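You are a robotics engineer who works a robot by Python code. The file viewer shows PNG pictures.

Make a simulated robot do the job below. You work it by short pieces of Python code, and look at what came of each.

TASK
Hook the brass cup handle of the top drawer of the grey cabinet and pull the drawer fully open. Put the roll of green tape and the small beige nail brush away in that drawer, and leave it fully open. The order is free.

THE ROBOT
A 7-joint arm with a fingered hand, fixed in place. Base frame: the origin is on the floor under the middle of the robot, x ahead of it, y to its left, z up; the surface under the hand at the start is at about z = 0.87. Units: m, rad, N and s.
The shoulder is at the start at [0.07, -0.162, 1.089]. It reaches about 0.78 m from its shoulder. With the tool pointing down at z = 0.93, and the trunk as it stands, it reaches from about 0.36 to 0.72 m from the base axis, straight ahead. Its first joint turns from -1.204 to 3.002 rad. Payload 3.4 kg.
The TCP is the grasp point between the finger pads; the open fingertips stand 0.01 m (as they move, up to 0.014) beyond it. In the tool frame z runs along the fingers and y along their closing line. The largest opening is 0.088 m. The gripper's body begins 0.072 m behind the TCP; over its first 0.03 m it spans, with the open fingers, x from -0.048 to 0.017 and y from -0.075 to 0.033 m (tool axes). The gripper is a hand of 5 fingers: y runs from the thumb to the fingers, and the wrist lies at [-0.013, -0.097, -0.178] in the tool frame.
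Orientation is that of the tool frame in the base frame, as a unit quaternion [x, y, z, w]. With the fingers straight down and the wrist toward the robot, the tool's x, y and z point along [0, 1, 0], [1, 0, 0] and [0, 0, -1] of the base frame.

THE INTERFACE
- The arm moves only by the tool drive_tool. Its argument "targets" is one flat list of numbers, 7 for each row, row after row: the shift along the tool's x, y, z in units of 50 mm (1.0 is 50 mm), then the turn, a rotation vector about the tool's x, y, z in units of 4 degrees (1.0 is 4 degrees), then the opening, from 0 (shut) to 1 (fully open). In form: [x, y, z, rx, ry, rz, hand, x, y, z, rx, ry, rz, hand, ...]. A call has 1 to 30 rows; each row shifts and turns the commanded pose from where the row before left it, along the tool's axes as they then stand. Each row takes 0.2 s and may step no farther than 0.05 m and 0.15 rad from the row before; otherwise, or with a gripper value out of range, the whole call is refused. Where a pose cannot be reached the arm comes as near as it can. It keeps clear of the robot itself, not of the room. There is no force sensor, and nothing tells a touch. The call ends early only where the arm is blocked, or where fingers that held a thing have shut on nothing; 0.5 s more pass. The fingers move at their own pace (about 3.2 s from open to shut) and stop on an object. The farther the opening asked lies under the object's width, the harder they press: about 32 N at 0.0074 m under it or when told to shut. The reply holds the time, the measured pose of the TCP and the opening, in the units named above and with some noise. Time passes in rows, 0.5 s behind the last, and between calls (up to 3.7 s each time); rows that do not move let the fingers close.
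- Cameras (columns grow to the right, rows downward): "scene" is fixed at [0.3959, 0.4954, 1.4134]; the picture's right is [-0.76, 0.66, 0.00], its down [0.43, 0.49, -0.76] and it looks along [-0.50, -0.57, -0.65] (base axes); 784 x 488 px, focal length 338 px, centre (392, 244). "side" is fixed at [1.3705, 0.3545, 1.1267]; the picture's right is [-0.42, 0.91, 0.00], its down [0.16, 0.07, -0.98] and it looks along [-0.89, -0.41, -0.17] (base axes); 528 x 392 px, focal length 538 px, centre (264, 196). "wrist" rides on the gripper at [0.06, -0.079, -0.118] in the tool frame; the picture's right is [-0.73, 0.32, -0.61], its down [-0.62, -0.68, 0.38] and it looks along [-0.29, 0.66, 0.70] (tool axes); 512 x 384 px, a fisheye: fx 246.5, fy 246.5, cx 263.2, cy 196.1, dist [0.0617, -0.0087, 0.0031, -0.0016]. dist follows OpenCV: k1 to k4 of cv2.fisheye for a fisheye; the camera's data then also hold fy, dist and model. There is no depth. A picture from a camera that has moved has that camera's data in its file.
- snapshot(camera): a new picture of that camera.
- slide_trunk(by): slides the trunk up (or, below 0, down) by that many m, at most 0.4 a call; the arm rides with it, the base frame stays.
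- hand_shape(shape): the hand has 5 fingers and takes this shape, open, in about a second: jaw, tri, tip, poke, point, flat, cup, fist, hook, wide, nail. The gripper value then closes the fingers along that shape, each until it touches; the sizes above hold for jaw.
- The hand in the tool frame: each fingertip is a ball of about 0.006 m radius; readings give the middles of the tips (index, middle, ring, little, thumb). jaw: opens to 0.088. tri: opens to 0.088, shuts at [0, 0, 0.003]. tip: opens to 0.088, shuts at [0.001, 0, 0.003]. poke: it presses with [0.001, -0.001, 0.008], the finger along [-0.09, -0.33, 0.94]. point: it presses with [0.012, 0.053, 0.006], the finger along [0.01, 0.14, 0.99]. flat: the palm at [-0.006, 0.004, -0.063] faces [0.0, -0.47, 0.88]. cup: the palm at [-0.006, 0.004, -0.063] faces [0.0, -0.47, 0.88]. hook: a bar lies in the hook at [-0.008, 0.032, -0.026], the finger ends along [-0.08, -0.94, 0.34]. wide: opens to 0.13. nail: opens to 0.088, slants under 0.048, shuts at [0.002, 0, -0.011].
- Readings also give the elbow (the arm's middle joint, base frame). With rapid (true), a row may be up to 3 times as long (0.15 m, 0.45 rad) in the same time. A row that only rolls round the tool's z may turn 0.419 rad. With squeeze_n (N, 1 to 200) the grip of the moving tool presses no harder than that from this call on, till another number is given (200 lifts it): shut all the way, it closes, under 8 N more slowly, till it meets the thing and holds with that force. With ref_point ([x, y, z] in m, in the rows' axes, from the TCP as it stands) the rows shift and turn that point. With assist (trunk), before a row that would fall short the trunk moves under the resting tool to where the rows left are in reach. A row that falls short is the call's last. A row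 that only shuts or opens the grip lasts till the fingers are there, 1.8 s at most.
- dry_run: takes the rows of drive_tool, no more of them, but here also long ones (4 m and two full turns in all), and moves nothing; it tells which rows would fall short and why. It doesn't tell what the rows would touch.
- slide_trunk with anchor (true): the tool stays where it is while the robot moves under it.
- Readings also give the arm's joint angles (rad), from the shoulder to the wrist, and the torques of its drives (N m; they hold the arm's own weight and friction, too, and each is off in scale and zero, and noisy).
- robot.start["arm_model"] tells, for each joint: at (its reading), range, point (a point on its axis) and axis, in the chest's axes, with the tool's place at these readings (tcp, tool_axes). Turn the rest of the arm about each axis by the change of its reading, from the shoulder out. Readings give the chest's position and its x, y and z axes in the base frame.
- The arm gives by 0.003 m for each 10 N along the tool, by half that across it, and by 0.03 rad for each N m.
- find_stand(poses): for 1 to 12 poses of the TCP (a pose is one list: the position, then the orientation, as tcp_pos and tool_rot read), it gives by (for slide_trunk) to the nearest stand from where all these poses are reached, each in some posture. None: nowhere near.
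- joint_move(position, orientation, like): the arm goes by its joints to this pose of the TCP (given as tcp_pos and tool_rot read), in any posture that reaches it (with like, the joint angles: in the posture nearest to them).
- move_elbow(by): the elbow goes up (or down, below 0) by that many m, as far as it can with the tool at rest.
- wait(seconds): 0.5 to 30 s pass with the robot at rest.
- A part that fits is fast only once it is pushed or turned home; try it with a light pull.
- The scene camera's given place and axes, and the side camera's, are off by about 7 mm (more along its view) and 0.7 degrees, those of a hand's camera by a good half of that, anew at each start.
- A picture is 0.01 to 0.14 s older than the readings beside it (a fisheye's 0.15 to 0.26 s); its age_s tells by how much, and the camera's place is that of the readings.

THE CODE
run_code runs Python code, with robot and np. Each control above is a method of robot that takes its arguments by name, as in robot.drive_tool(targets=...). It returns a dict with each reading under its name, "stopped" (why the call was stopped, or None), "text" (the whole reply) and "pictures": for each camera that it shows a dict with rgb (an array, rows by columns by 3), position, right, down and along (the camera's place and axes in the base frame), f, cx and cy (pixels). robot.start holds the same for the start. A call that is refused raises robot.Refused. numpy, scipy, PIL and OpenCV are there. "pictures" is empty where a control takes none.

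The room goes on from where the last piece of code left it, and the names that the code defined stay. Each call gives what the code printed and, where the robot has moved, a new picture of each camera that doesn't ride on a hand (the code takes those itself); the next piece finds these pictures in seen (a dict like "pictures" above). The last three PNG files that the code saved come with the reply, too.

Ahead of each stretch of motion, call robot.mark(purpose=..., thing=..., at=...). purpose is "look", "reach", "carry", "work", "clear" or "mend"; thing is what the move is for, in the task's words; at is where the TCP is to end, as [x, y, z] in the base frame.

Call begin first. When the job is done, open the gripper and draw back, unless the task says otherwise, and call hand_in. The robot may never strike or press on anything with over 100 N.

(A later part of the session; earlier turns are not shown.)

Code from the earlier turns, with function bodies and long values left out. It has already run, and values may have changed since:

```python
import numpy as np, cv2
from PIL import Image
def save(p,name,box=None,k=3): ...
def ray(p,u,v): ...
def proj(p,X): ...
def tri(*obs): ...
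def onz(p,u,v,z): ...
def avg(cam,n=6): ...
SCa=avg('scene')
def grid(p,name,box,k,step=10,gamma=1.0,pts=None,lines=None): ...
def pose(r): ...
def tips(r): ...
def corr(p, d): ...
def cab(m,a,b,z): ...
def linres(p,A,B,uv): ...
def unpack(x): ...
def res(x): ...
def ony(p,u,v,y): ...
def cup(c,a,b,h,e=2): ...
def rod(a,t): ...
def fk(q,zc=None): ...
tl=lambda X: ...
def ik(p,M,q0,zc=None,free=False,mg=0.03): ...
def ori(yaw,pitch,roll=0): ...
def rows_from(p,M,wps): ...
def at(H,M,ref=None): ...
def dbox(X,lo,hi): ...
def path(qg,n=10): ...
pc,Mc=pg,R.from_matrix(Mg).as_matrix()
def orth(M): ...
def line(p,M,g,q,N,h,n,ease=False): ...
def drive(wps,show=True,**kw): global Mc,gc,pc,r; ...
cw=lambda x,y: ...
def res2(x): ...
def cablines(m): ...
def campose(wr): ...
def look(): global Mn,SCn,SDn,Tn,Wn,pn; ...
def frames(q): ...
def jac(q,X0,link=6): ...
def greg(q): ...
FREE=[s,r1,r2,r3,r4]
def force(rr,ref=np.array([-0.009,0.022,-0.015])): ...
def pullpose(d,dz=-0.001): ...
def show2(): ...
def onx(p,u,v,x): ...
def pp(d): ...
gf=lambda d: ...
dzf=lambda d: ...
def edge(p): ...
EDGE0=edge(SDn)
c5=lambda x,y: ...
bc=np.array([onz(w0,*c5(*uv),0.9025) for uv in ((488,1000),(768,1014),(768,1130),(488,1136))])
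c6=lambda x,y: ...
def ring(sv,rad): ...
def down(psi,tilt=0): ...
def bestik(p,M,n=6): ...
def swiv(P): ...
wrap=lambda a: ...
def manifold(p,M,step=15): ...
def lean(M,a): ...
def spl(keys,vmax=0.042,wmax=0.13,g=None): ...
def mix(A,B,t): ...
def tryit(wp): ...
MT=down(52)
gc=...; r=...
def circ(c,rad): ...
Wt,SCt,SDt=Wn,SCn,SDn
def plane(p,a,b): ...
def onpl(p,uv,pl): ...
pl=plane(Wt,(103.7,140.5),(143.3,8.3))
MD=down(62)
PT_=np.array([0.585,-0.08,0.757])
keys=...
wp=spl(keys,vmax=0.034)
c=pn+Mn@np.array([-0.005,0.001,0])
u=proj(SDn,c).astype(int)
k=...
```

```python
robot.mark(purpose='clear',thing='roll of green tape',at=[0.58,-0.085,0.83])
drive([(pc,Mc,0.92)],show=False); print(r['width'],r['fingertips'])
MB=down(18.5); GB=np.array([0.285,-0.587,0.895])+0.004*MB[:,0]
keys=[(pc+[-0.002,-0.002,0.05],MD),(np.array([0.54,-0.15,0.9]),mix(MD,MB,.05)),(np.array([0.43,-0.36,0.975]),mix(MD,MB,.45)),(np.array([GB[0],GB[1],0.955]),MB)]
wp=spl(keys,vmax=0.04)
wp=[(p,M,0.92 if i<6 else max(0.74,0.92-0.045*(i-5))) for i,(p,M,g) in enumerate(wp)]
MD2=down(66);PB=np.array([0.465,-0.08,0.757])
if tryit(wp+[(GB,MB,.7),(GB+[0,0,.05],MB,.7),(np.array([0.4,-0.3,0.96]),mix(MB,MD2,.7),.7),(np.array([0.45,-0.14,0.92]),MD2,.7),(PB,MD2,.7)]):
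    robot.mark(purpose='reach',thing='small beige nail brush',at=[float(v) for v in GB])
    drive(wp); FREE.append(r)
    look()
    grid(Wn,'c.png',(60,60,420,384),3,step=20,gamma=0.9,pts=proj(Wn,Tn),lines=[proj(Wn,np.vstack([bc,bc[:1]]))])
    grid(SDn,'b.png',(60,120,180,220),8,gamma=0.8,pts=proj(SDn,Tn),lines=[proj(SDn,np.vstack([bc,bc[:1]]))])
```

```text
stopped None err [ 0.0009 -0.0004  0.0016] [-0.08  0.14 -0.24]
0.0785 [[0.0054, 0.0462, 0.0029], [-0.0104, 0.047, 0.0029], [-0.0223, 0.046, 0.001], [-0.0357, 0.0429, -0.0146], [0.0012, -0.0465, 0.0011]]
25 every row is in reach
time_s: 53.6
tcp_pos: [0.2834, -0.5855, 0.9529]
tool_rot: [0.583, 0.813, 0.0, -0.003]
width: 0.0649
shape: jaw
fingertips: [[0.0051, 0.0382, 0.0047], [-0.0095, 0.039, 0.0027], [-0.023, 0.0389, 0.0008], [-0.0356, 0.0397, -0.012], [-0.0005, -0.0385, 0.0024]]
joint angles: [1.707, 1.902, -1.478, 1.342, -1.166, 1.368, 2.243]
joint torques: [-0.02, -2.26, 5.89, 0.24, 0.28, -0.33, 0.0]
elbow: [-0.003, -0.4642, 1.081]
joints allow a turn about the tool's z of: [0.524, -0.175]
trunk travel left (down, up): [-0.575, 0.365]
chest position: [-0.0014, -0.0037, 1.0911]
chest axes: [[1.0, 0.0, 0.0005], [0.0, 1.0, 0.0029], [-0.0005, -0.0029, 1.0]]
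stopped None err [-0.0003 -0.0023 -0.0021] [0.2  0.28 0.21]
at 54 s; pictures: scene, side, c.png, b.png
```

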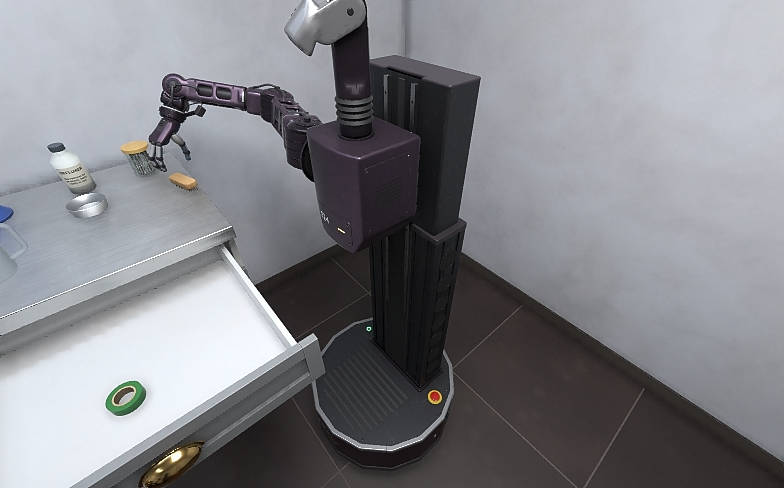

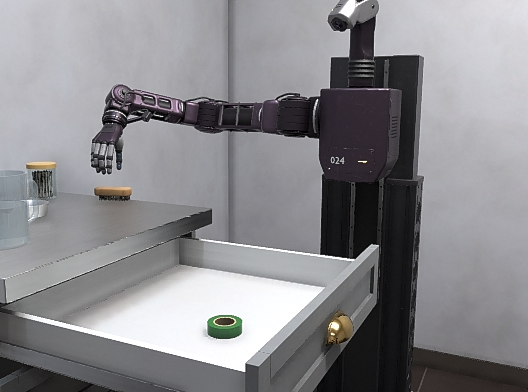

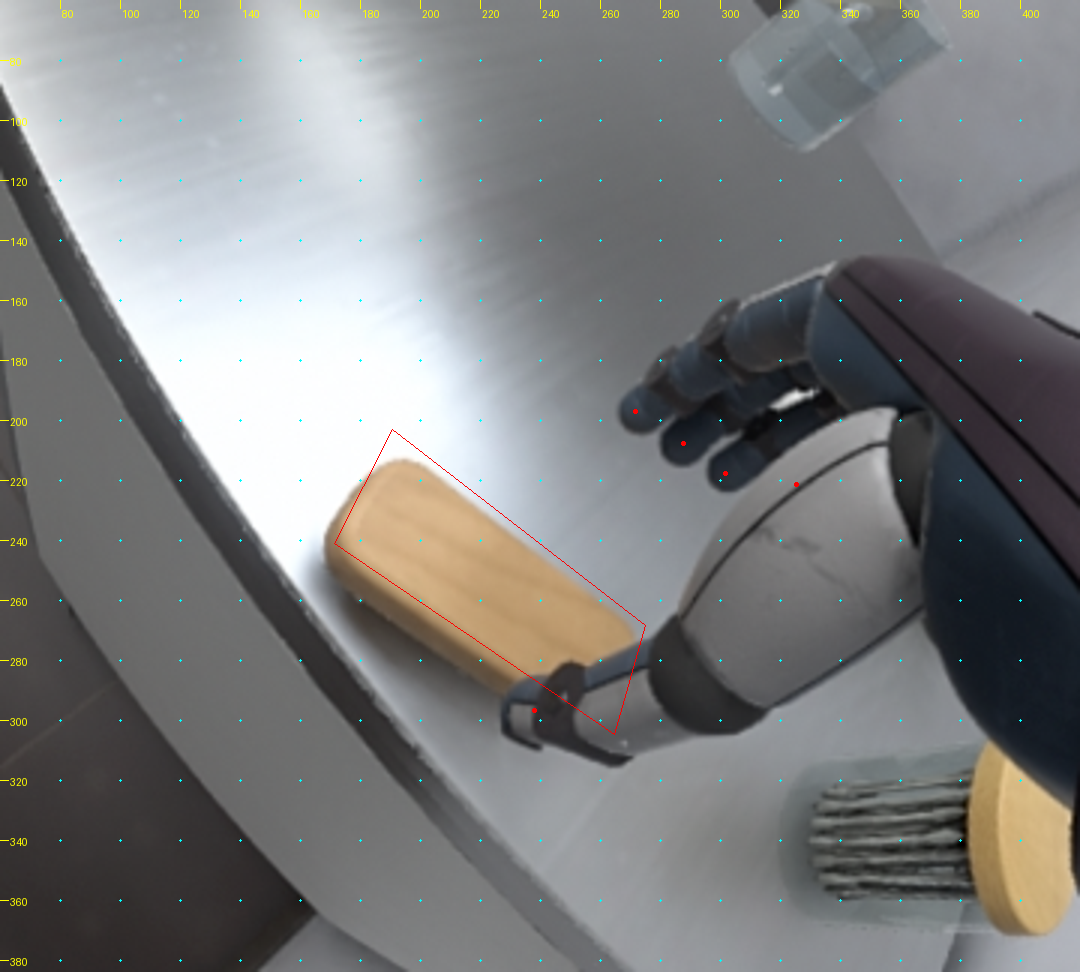

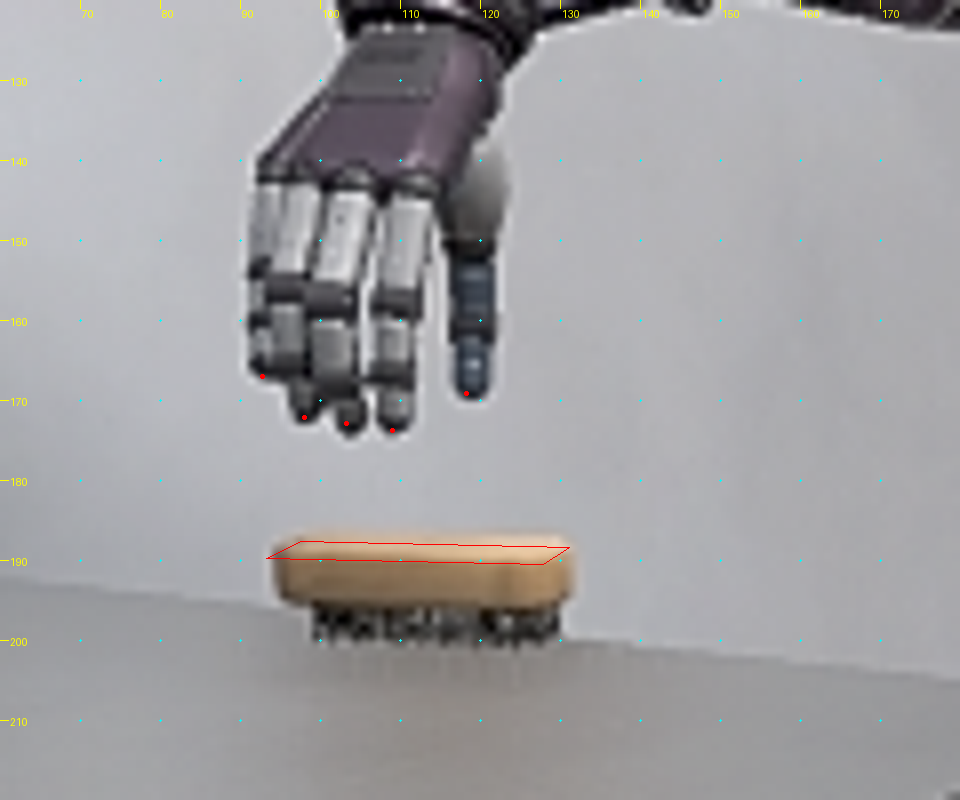

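```python
print(np.abs(edge(SDn)-EDGE0).max())
G=GB-0.0015*MB[:,1]; G[2]=0.8955
drive(spl([(G,MB)],vmax=0.025),show=False); print(r['tcp_pos'],force(r))
drive([(pc,Mc,0.25)],squeeze_n=12); print(force(r)); rB=r
look()
grid(Wn,'c.png',(120,100,420,384),3,step=20,gamma=0.9,pts=proj(Wn,Tn))
grid(SDn,'b.png',(60,130,180,220),8,gamma=0.8,pts=proj(SDn,Tn))
```

```text
1.0
stopped None err [-0.0001 -0.001  -0.0008] [ 0.07  0.09 -0.27]
[0.2822, -0.5847, 0.8947] (array([-0.6,  0.3,  0.6]), array([-0.07, -0.24,  0.35,  0.  , -0.05,  0.03,  0.02]))
time_s: 56.8
tcp_pos: [0.2823, -0.5847, 0.8946]
tool_rot: [0.586, 0.81, 0.0, -0.001]
width: 0.0326
shape: jaw
fingertips: [[0.0046, 0.0217, 0.003], [-0.0093, 0.0223, 0.0035], [-0.0235, 0.0205, 0.0], [-0.036, 0.0188, -0.0096], [0.0006, -0.0217, 0.0018]]
joint angles: [1.566, 1.925, -1.627, 1.365, -1.019, 1.127, 2.122]
joint torques: [0.57, 0.76, 6.17, -0.62, 0.4, -0.19, -0.03]
elbow: [-0.012, -0.4628, 1.0893]
joints allow a turn about the tool's z of: [0.524, -0.349]
trunk travel left (down, up): [-0.577, 0.363]
chest position: [-0.0014, -0.0038, 1.0916]
chest axes: [[1.0, 0.0, 0.0005], [0.0, 1.0, 0.0029], [-0.0005, -0.0029, 1.0]]
stopped None err [-0.     -0.001  -0.0009] [ 0.07  0.09 -0.27]
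(array([ 0.7,  0.1, -1.1]), array([ 0.31, -0.01, -0.15, -0.03, -0.  ,  0.01, -0.03]))
at 57 s; pictures: scene, side, c.png, b.png
```

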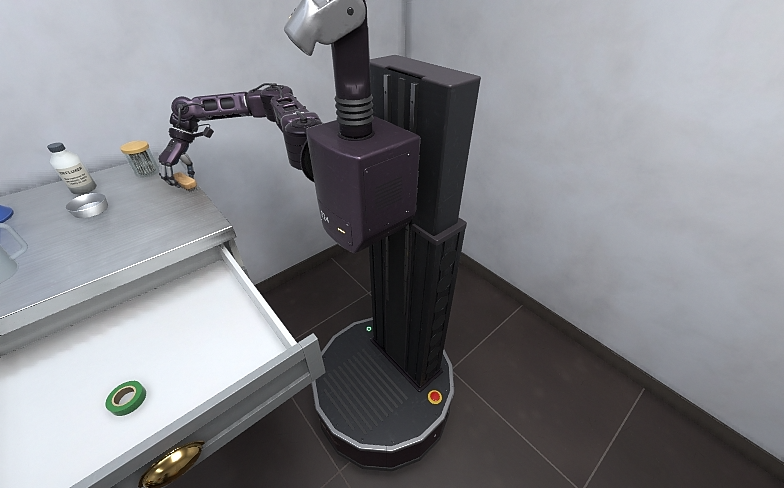

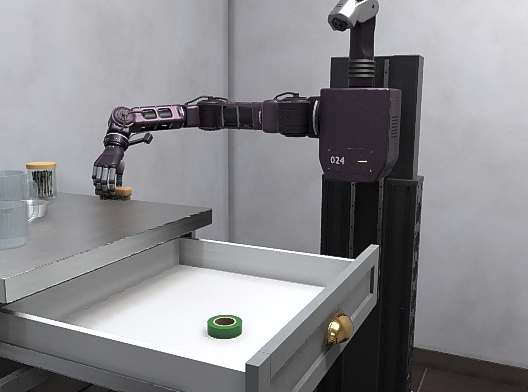

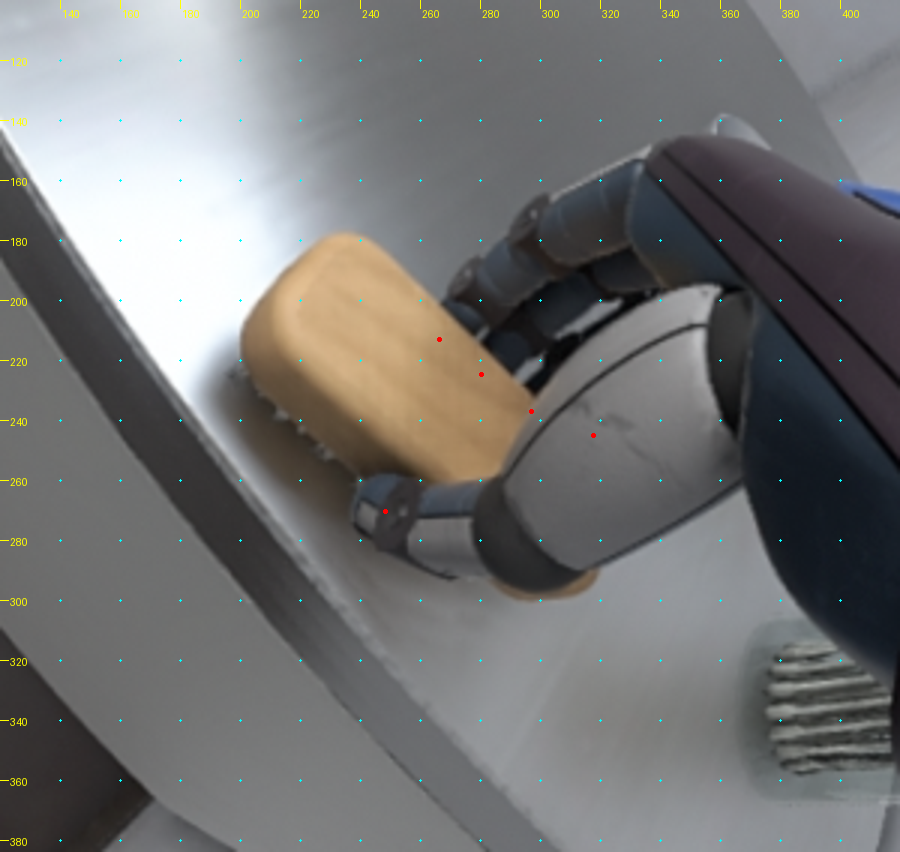

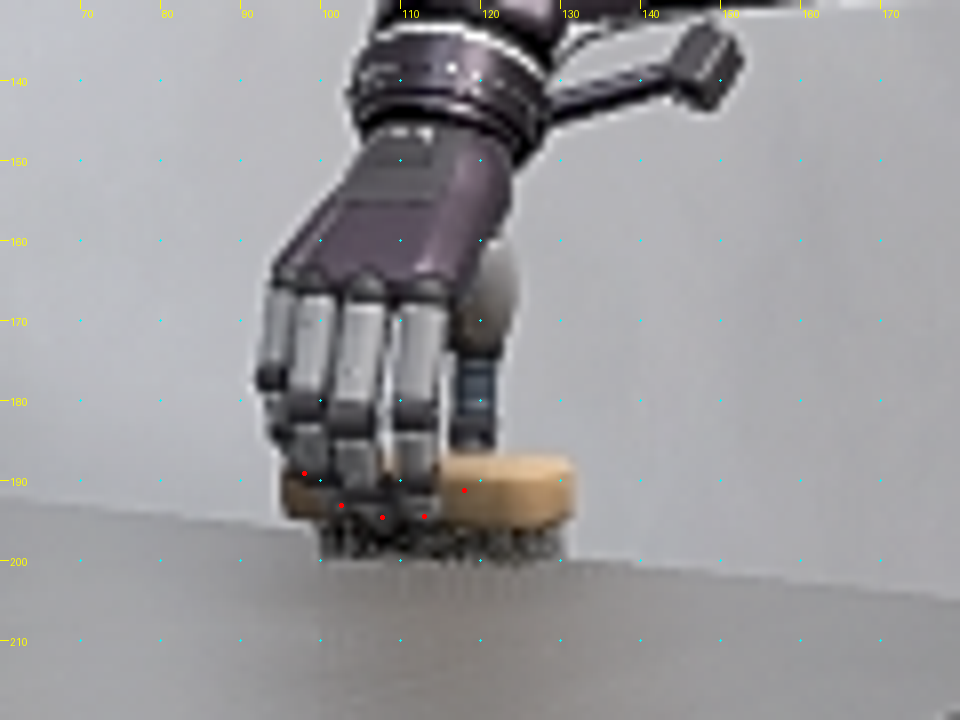

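```python
print('tape',tri((SCn,124.5,395),(SDn,224.5,321)))
PB=np.array([0.468,-0.08,0.7615])
keys=[(pc+[0.002,0.005,0.035],MB),(np.array([0.34,-0.44,0.955]),mix(MB,MD2,.35)),(np.array([0.405,-0.27,0.95]),mix(MB,MD2,.75)),(np.array([0.448,-0.145,0.905]),mix(MB,MD2,.97)),(np.array([0.465,-0.088,0.82]),MD2),(PB,MD2)]
wp=spl(keys,vmax=0.036); wp.append((PB-[0,0,0.0035],MD2,gc))
if tryit(wp):
    robot.mark(purpose='carry',thing='small beige nail brush',at=[0.468,-0.08,0.756])
    drive(wp); print(force(r))
look()
grid(Wn,'c.png',(120,100,420,384),3,step=20,gamma=0.9,pts=proj(Wn,Tn))
u=proj(SDn,pn).astype(int)
grid(SDn,'b.png',(u[0]-50,u[1]-45,u[0]+50,u[1]+40),10,gamma=0.9,pts=proj(SDn,Tn))
```

```text
tape (array([ 0.5899, -0.0862,  0.7486]), [0.0005, 0.0005])
23 every row is in reach
time_s: 62.4
tcp_pos: [0.4676, -0.0824, 0.7583]
tool_rot: [0.206, 0.979, -0.001, -0.001]
width: 0.0305
shape: jaw
fingertips: [[0.0046, 0.0217, 0.003], [-0.0085, 0.0208, 0.0031], [-0.0235, 0.0205, 0.0], [-0.0354, 0.0188, -0.0105], [0.0002, -0.0221, 0.0019]]
joint angles: [1.197, 0.836, -1.6, 1.801, -1.754, 0.703, 2.918]
joint torques: [10.06, 2.28, 6.14, 0.76, 0.04, -0.58, -0.04]
elbow: [0.2821, -0.3741, 1.0067]
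joints allow a turn about the tool's z of: [0.0, -1.92]
trunk travel left (down, up): [-0.577, 0.363]
chest position: [0.0021, -0.0016, 1.0905]
chest axes: [[1.0, 0.0, -0.0008], [0.0, 1.0, 0.0017], [0.0008, -0.0017, 1.0]]
stopped None err [-0.0004 -0.0024  0.0003] [-0.09  0.14  0.23]
(array([-0.7, -0.3,  0.5]), array([-0.44,  0.3 ,  0.26, -0.04,  0.04, -0.05, -0.04]))
at 62 s; pictures: scene, side, c.png, b.png
```

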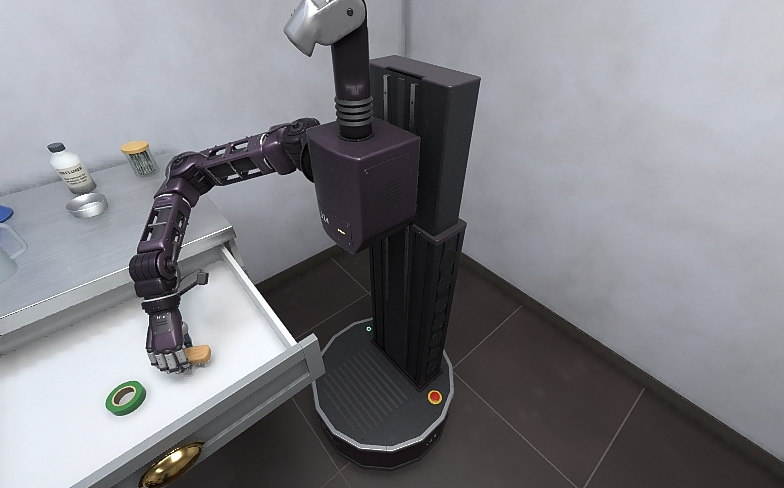

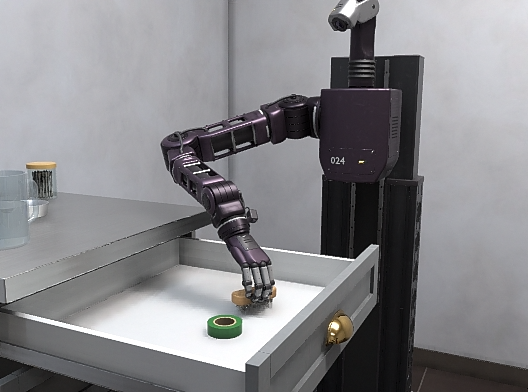

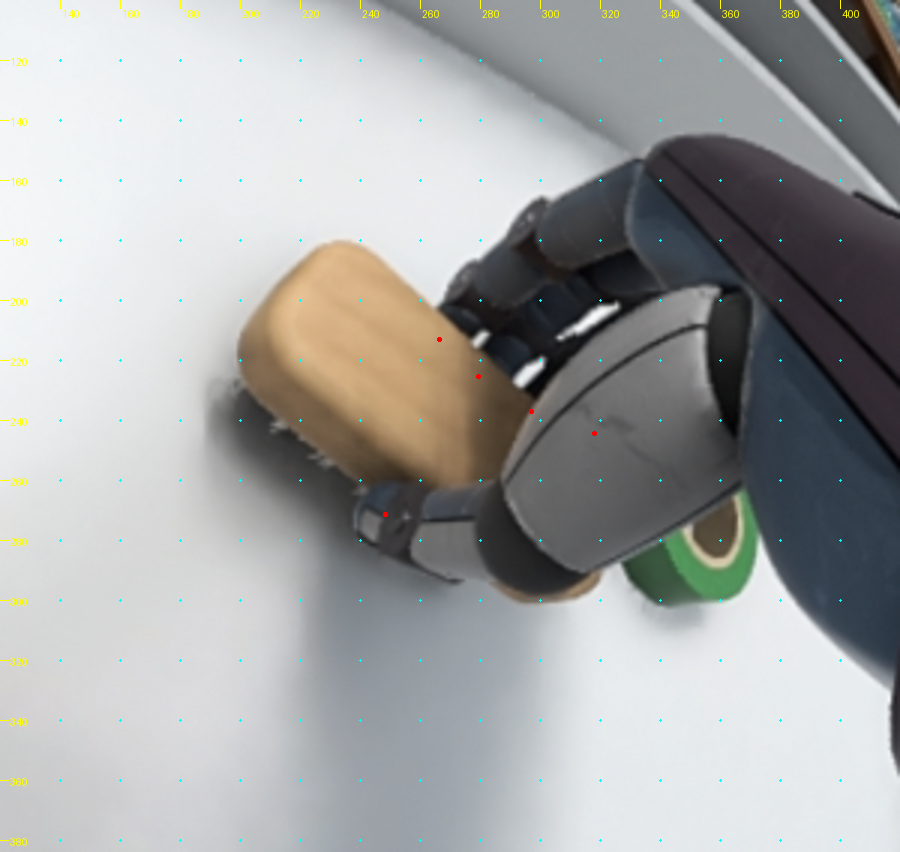

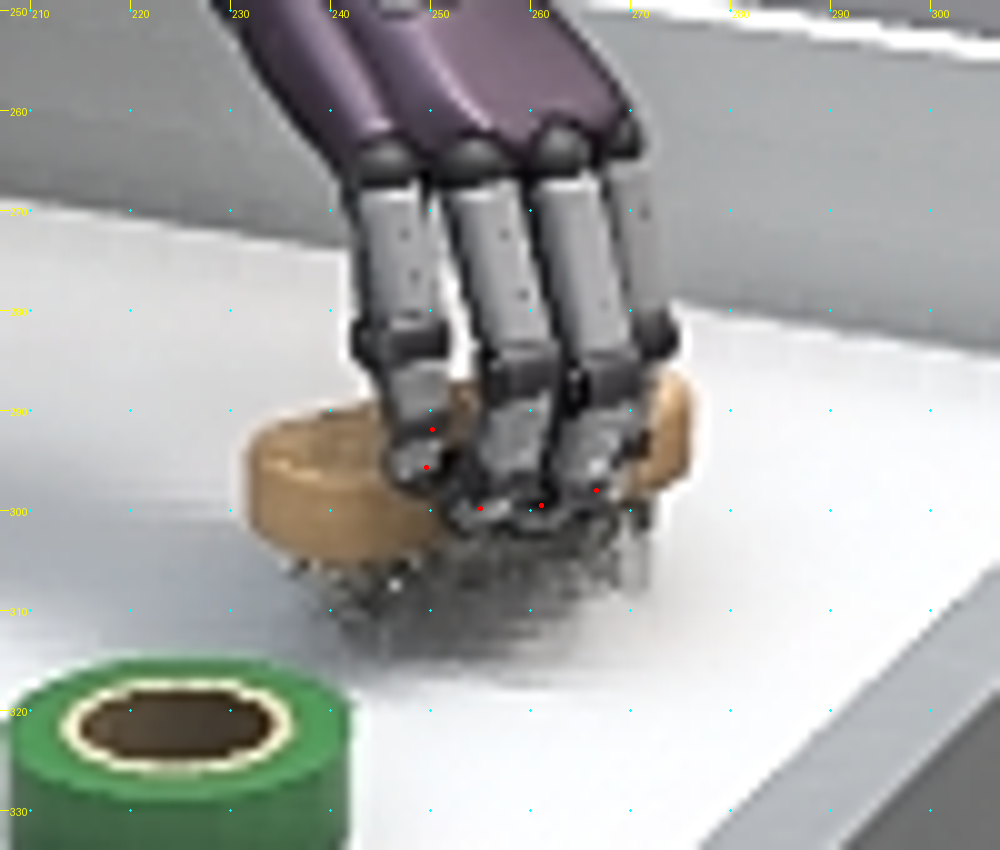

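```python
drive([(pc+[0,0,-0.003],Mc,gc)],show=False); print(force(r),r['tcp_pos'],r['joint torques'])
if force(r)[0][2]<1.2:
    drive([(pc+[0,0,-0.002],Mc,gc)],show=False); print(force(r),r['tcp_pos'],r['joint torques'])
look()
grid(Wn,'c.png',(120,100,420,384),3,step=20,gamma=0.9,pts=proj(Wn,Tn))
grid(SDn,'b.png',(u[0]-50,u[1]-45,u[0]+50,u[1]+40),10,gamma=0.9,pts=proj(SDn,Tn))
```

```text
stopped None err [ 0.0005 -0.0018 -0.0003] [-0.09  0.14  0.23]
(array([-1.5, -1.4,  1.9]), array([-0.  , -0.02,  0.04, -0.02,  0.01,  0.  , -0.07])) [0.4685, -0.0818, 0.7547] [10.17, 1.56, 5.7, 0.7, -0.02, -0.58, -0.07]
at 63 s; pictures: scene, side, c.png, b.png
```

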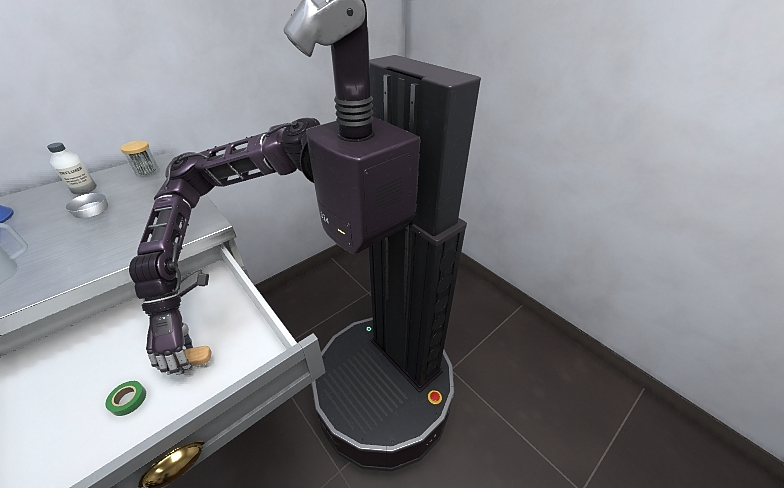

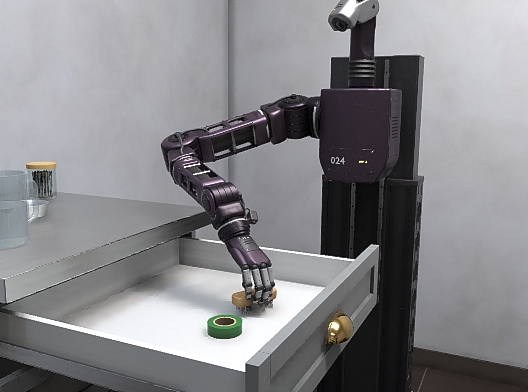

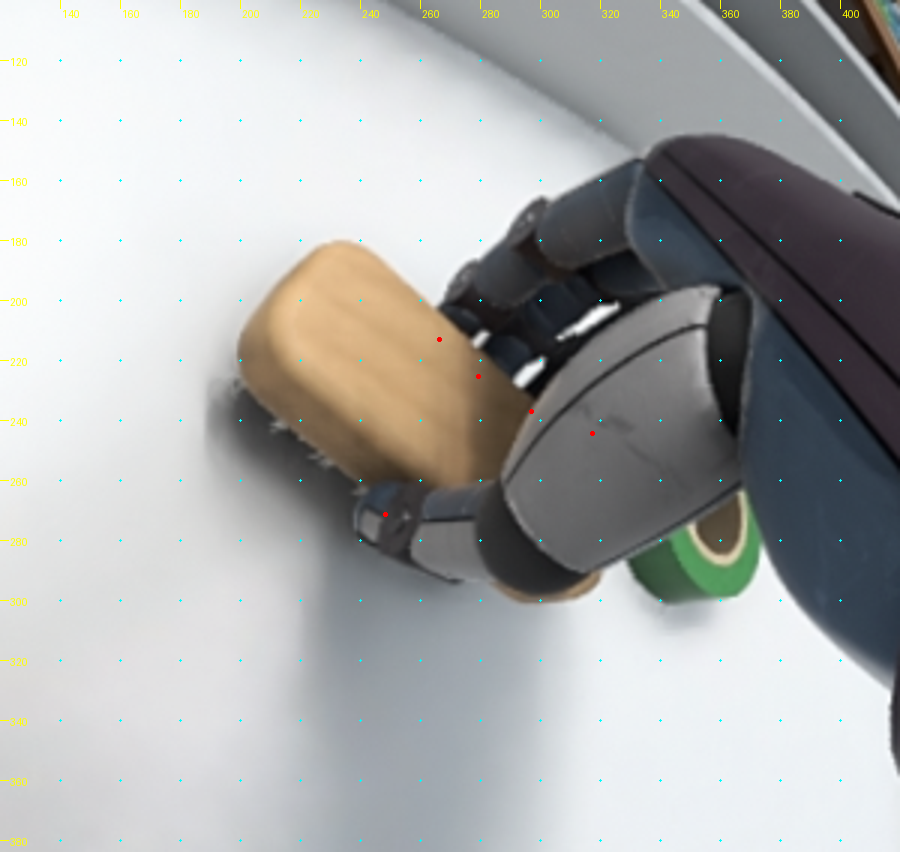

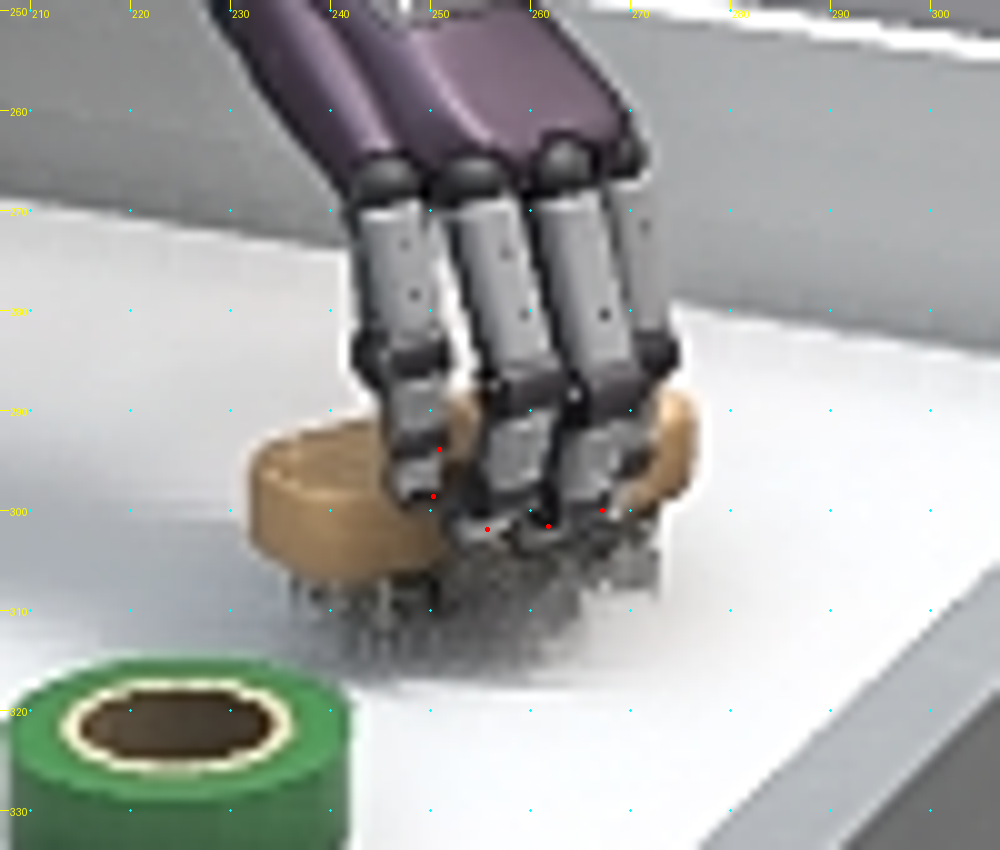

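```python
robot.mark(purpose='clear',thing='small beige nail brush',at=[0.48,-0.12,1.0])
drive([(pc,Mc,0.7)],show=False); print(r['width'])
wp=spl([(pc+[0,0,0.06],Mc),(np.array([0.48,-0.12,1.0]),down(70))],vmax=0.04,g=1.0)
if tryit(wp): drive(wp)
look()
print('drawer edge change',np.abs(edge(SDn)-EDGE0).max())
grid(SCn,'a.png',(0,130,340,488),3,step=0)
grid(SDn,'b.png',(0,140,400,392),3,step=0)
Image.fromarray(np.vstack([SCa['rgb'][130:290,0:250],SCn['rgb'][130:290,0:250]])).resize((750,960),Image.BICUBIC).save('c.png')
```

```text
stopped None err [ 0.0005 -0.0018  0.0001] [-0.09  0.14  0.23]
0.0622
9 every row is in reach
time_s: 66.7
tcp_pos: [0.4796, -0.1209, 1.001]
tool_rot: [0.173, 0.985, -0.001, -0.001]
width: 0.0822
shape: jaw
fingertips: [[0.0049, 0.048, 0.0028], [-0.0089, 0.0495, 0.0034], [-0.0222, 0.0501, -0.0009], [-0.0362, 0.047, -0.0159], [0.0001, -0.05, 0.001]]
joint angles: [1.642, 0.923, -1.356, 1.796, -1.257, 1.216, 2.8]
joint torques: [9.72, 0.29, 6.23, -0.96, 0.24, -0.54, -0.07]
elbow: [0.2773, -0.3913, 1.1093]
joints allow a turn about the tool's z of: [0.175, -0.873]
trunk travel left (down, up): [-0.577, 0.363]
chest position: [0.0021, -0.0016, 1.0905]
chest axes: [[1.0, 0.0, -0.0009], [0.0, 1.0, 0.0018], [0.0009, -0.0018, 1.0]]
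stopped None err [-0.0004 -0.0009  0.001 ] [-0.09  0.13  0.08]
drawer edge change 1.0
at 67 s; pictures: scene, side, a.png, b.png, c.png
```

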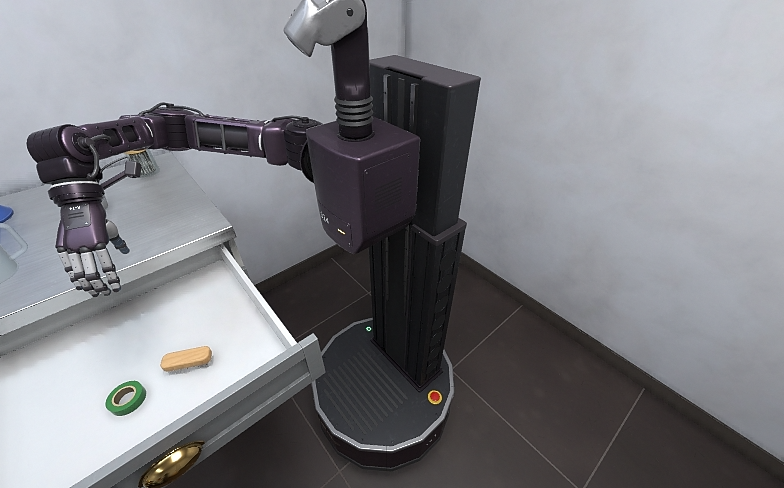

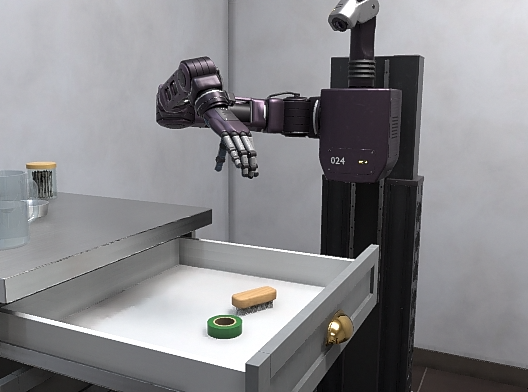

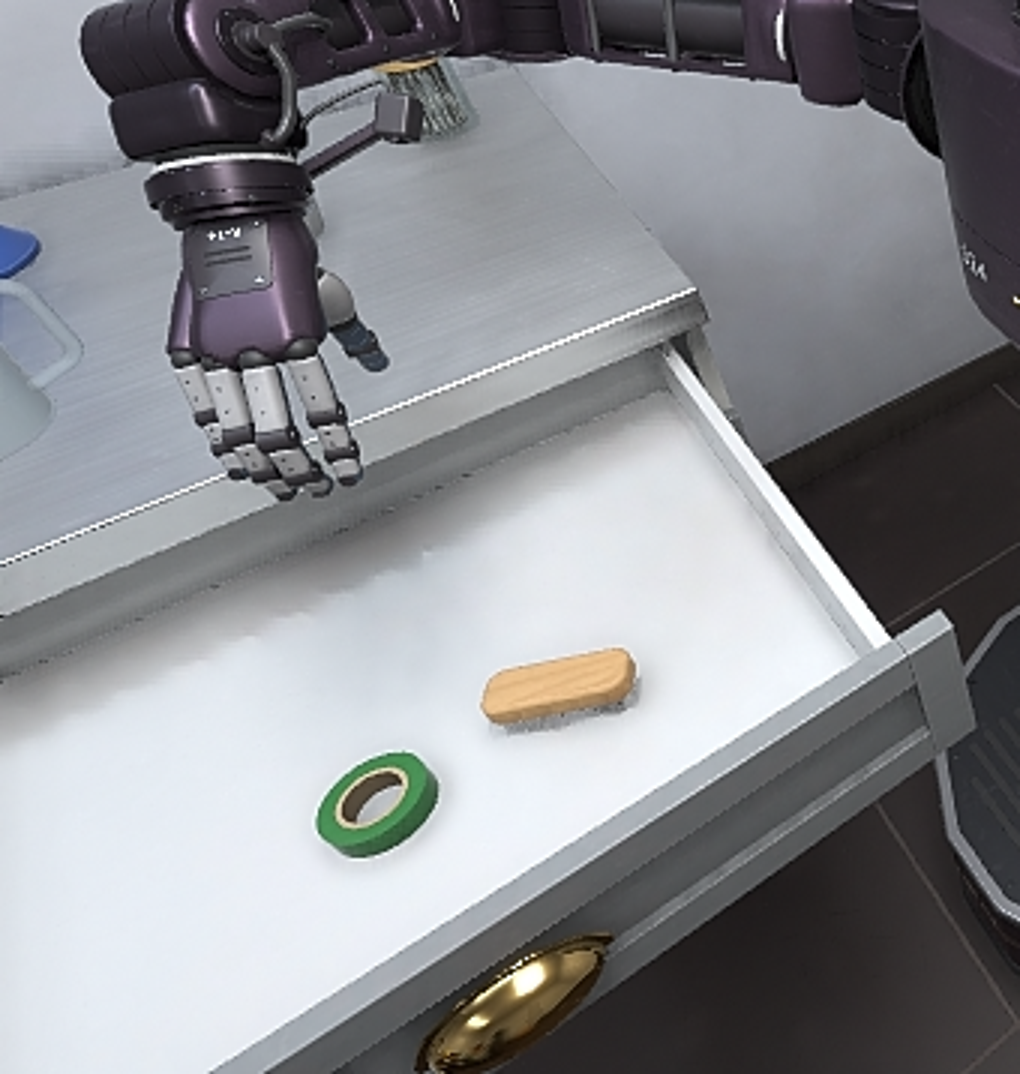

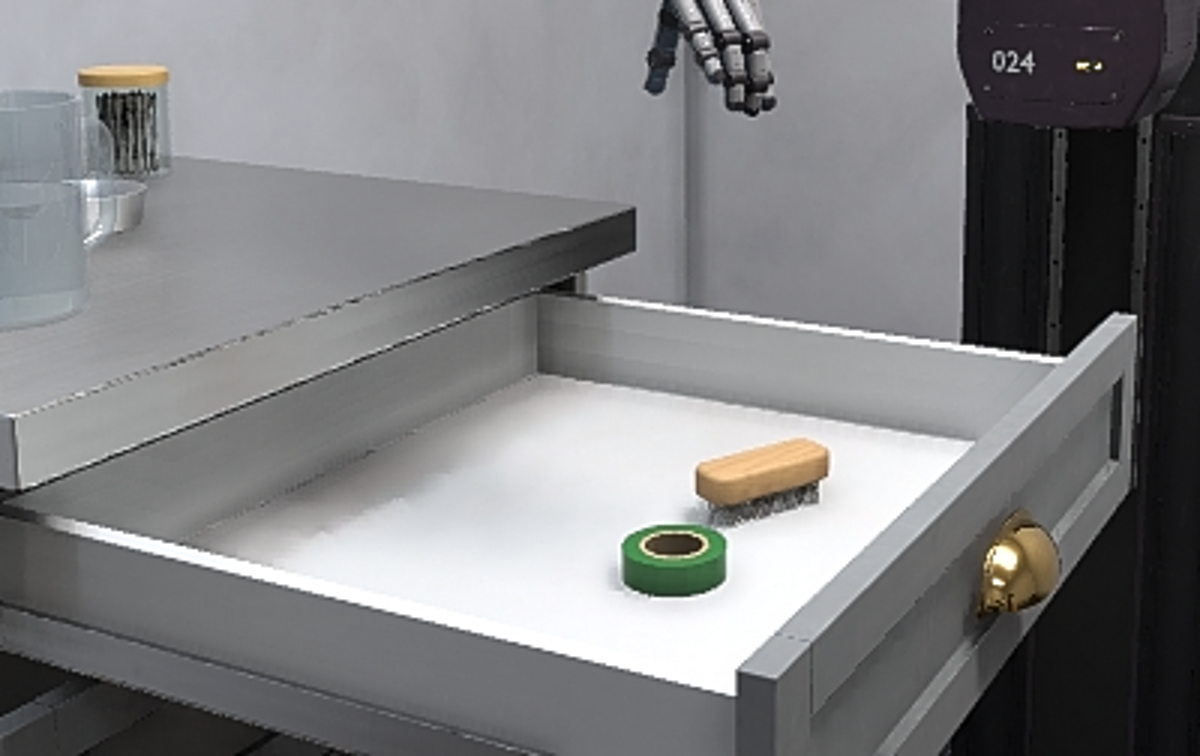

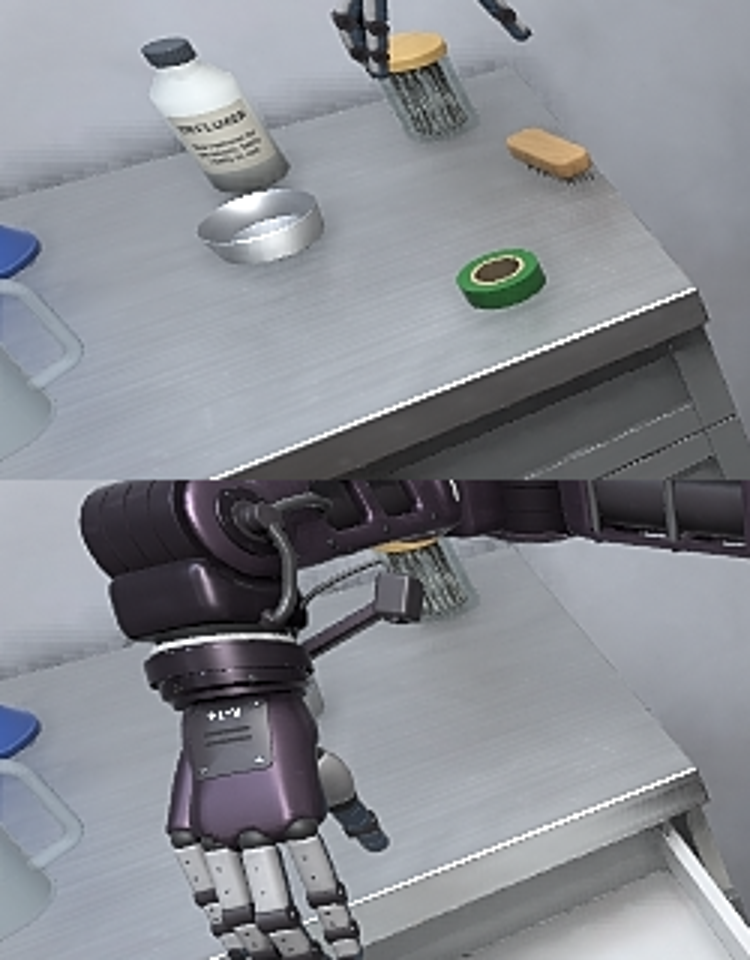

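Request:
hand_in()

```text
Handed in.
```

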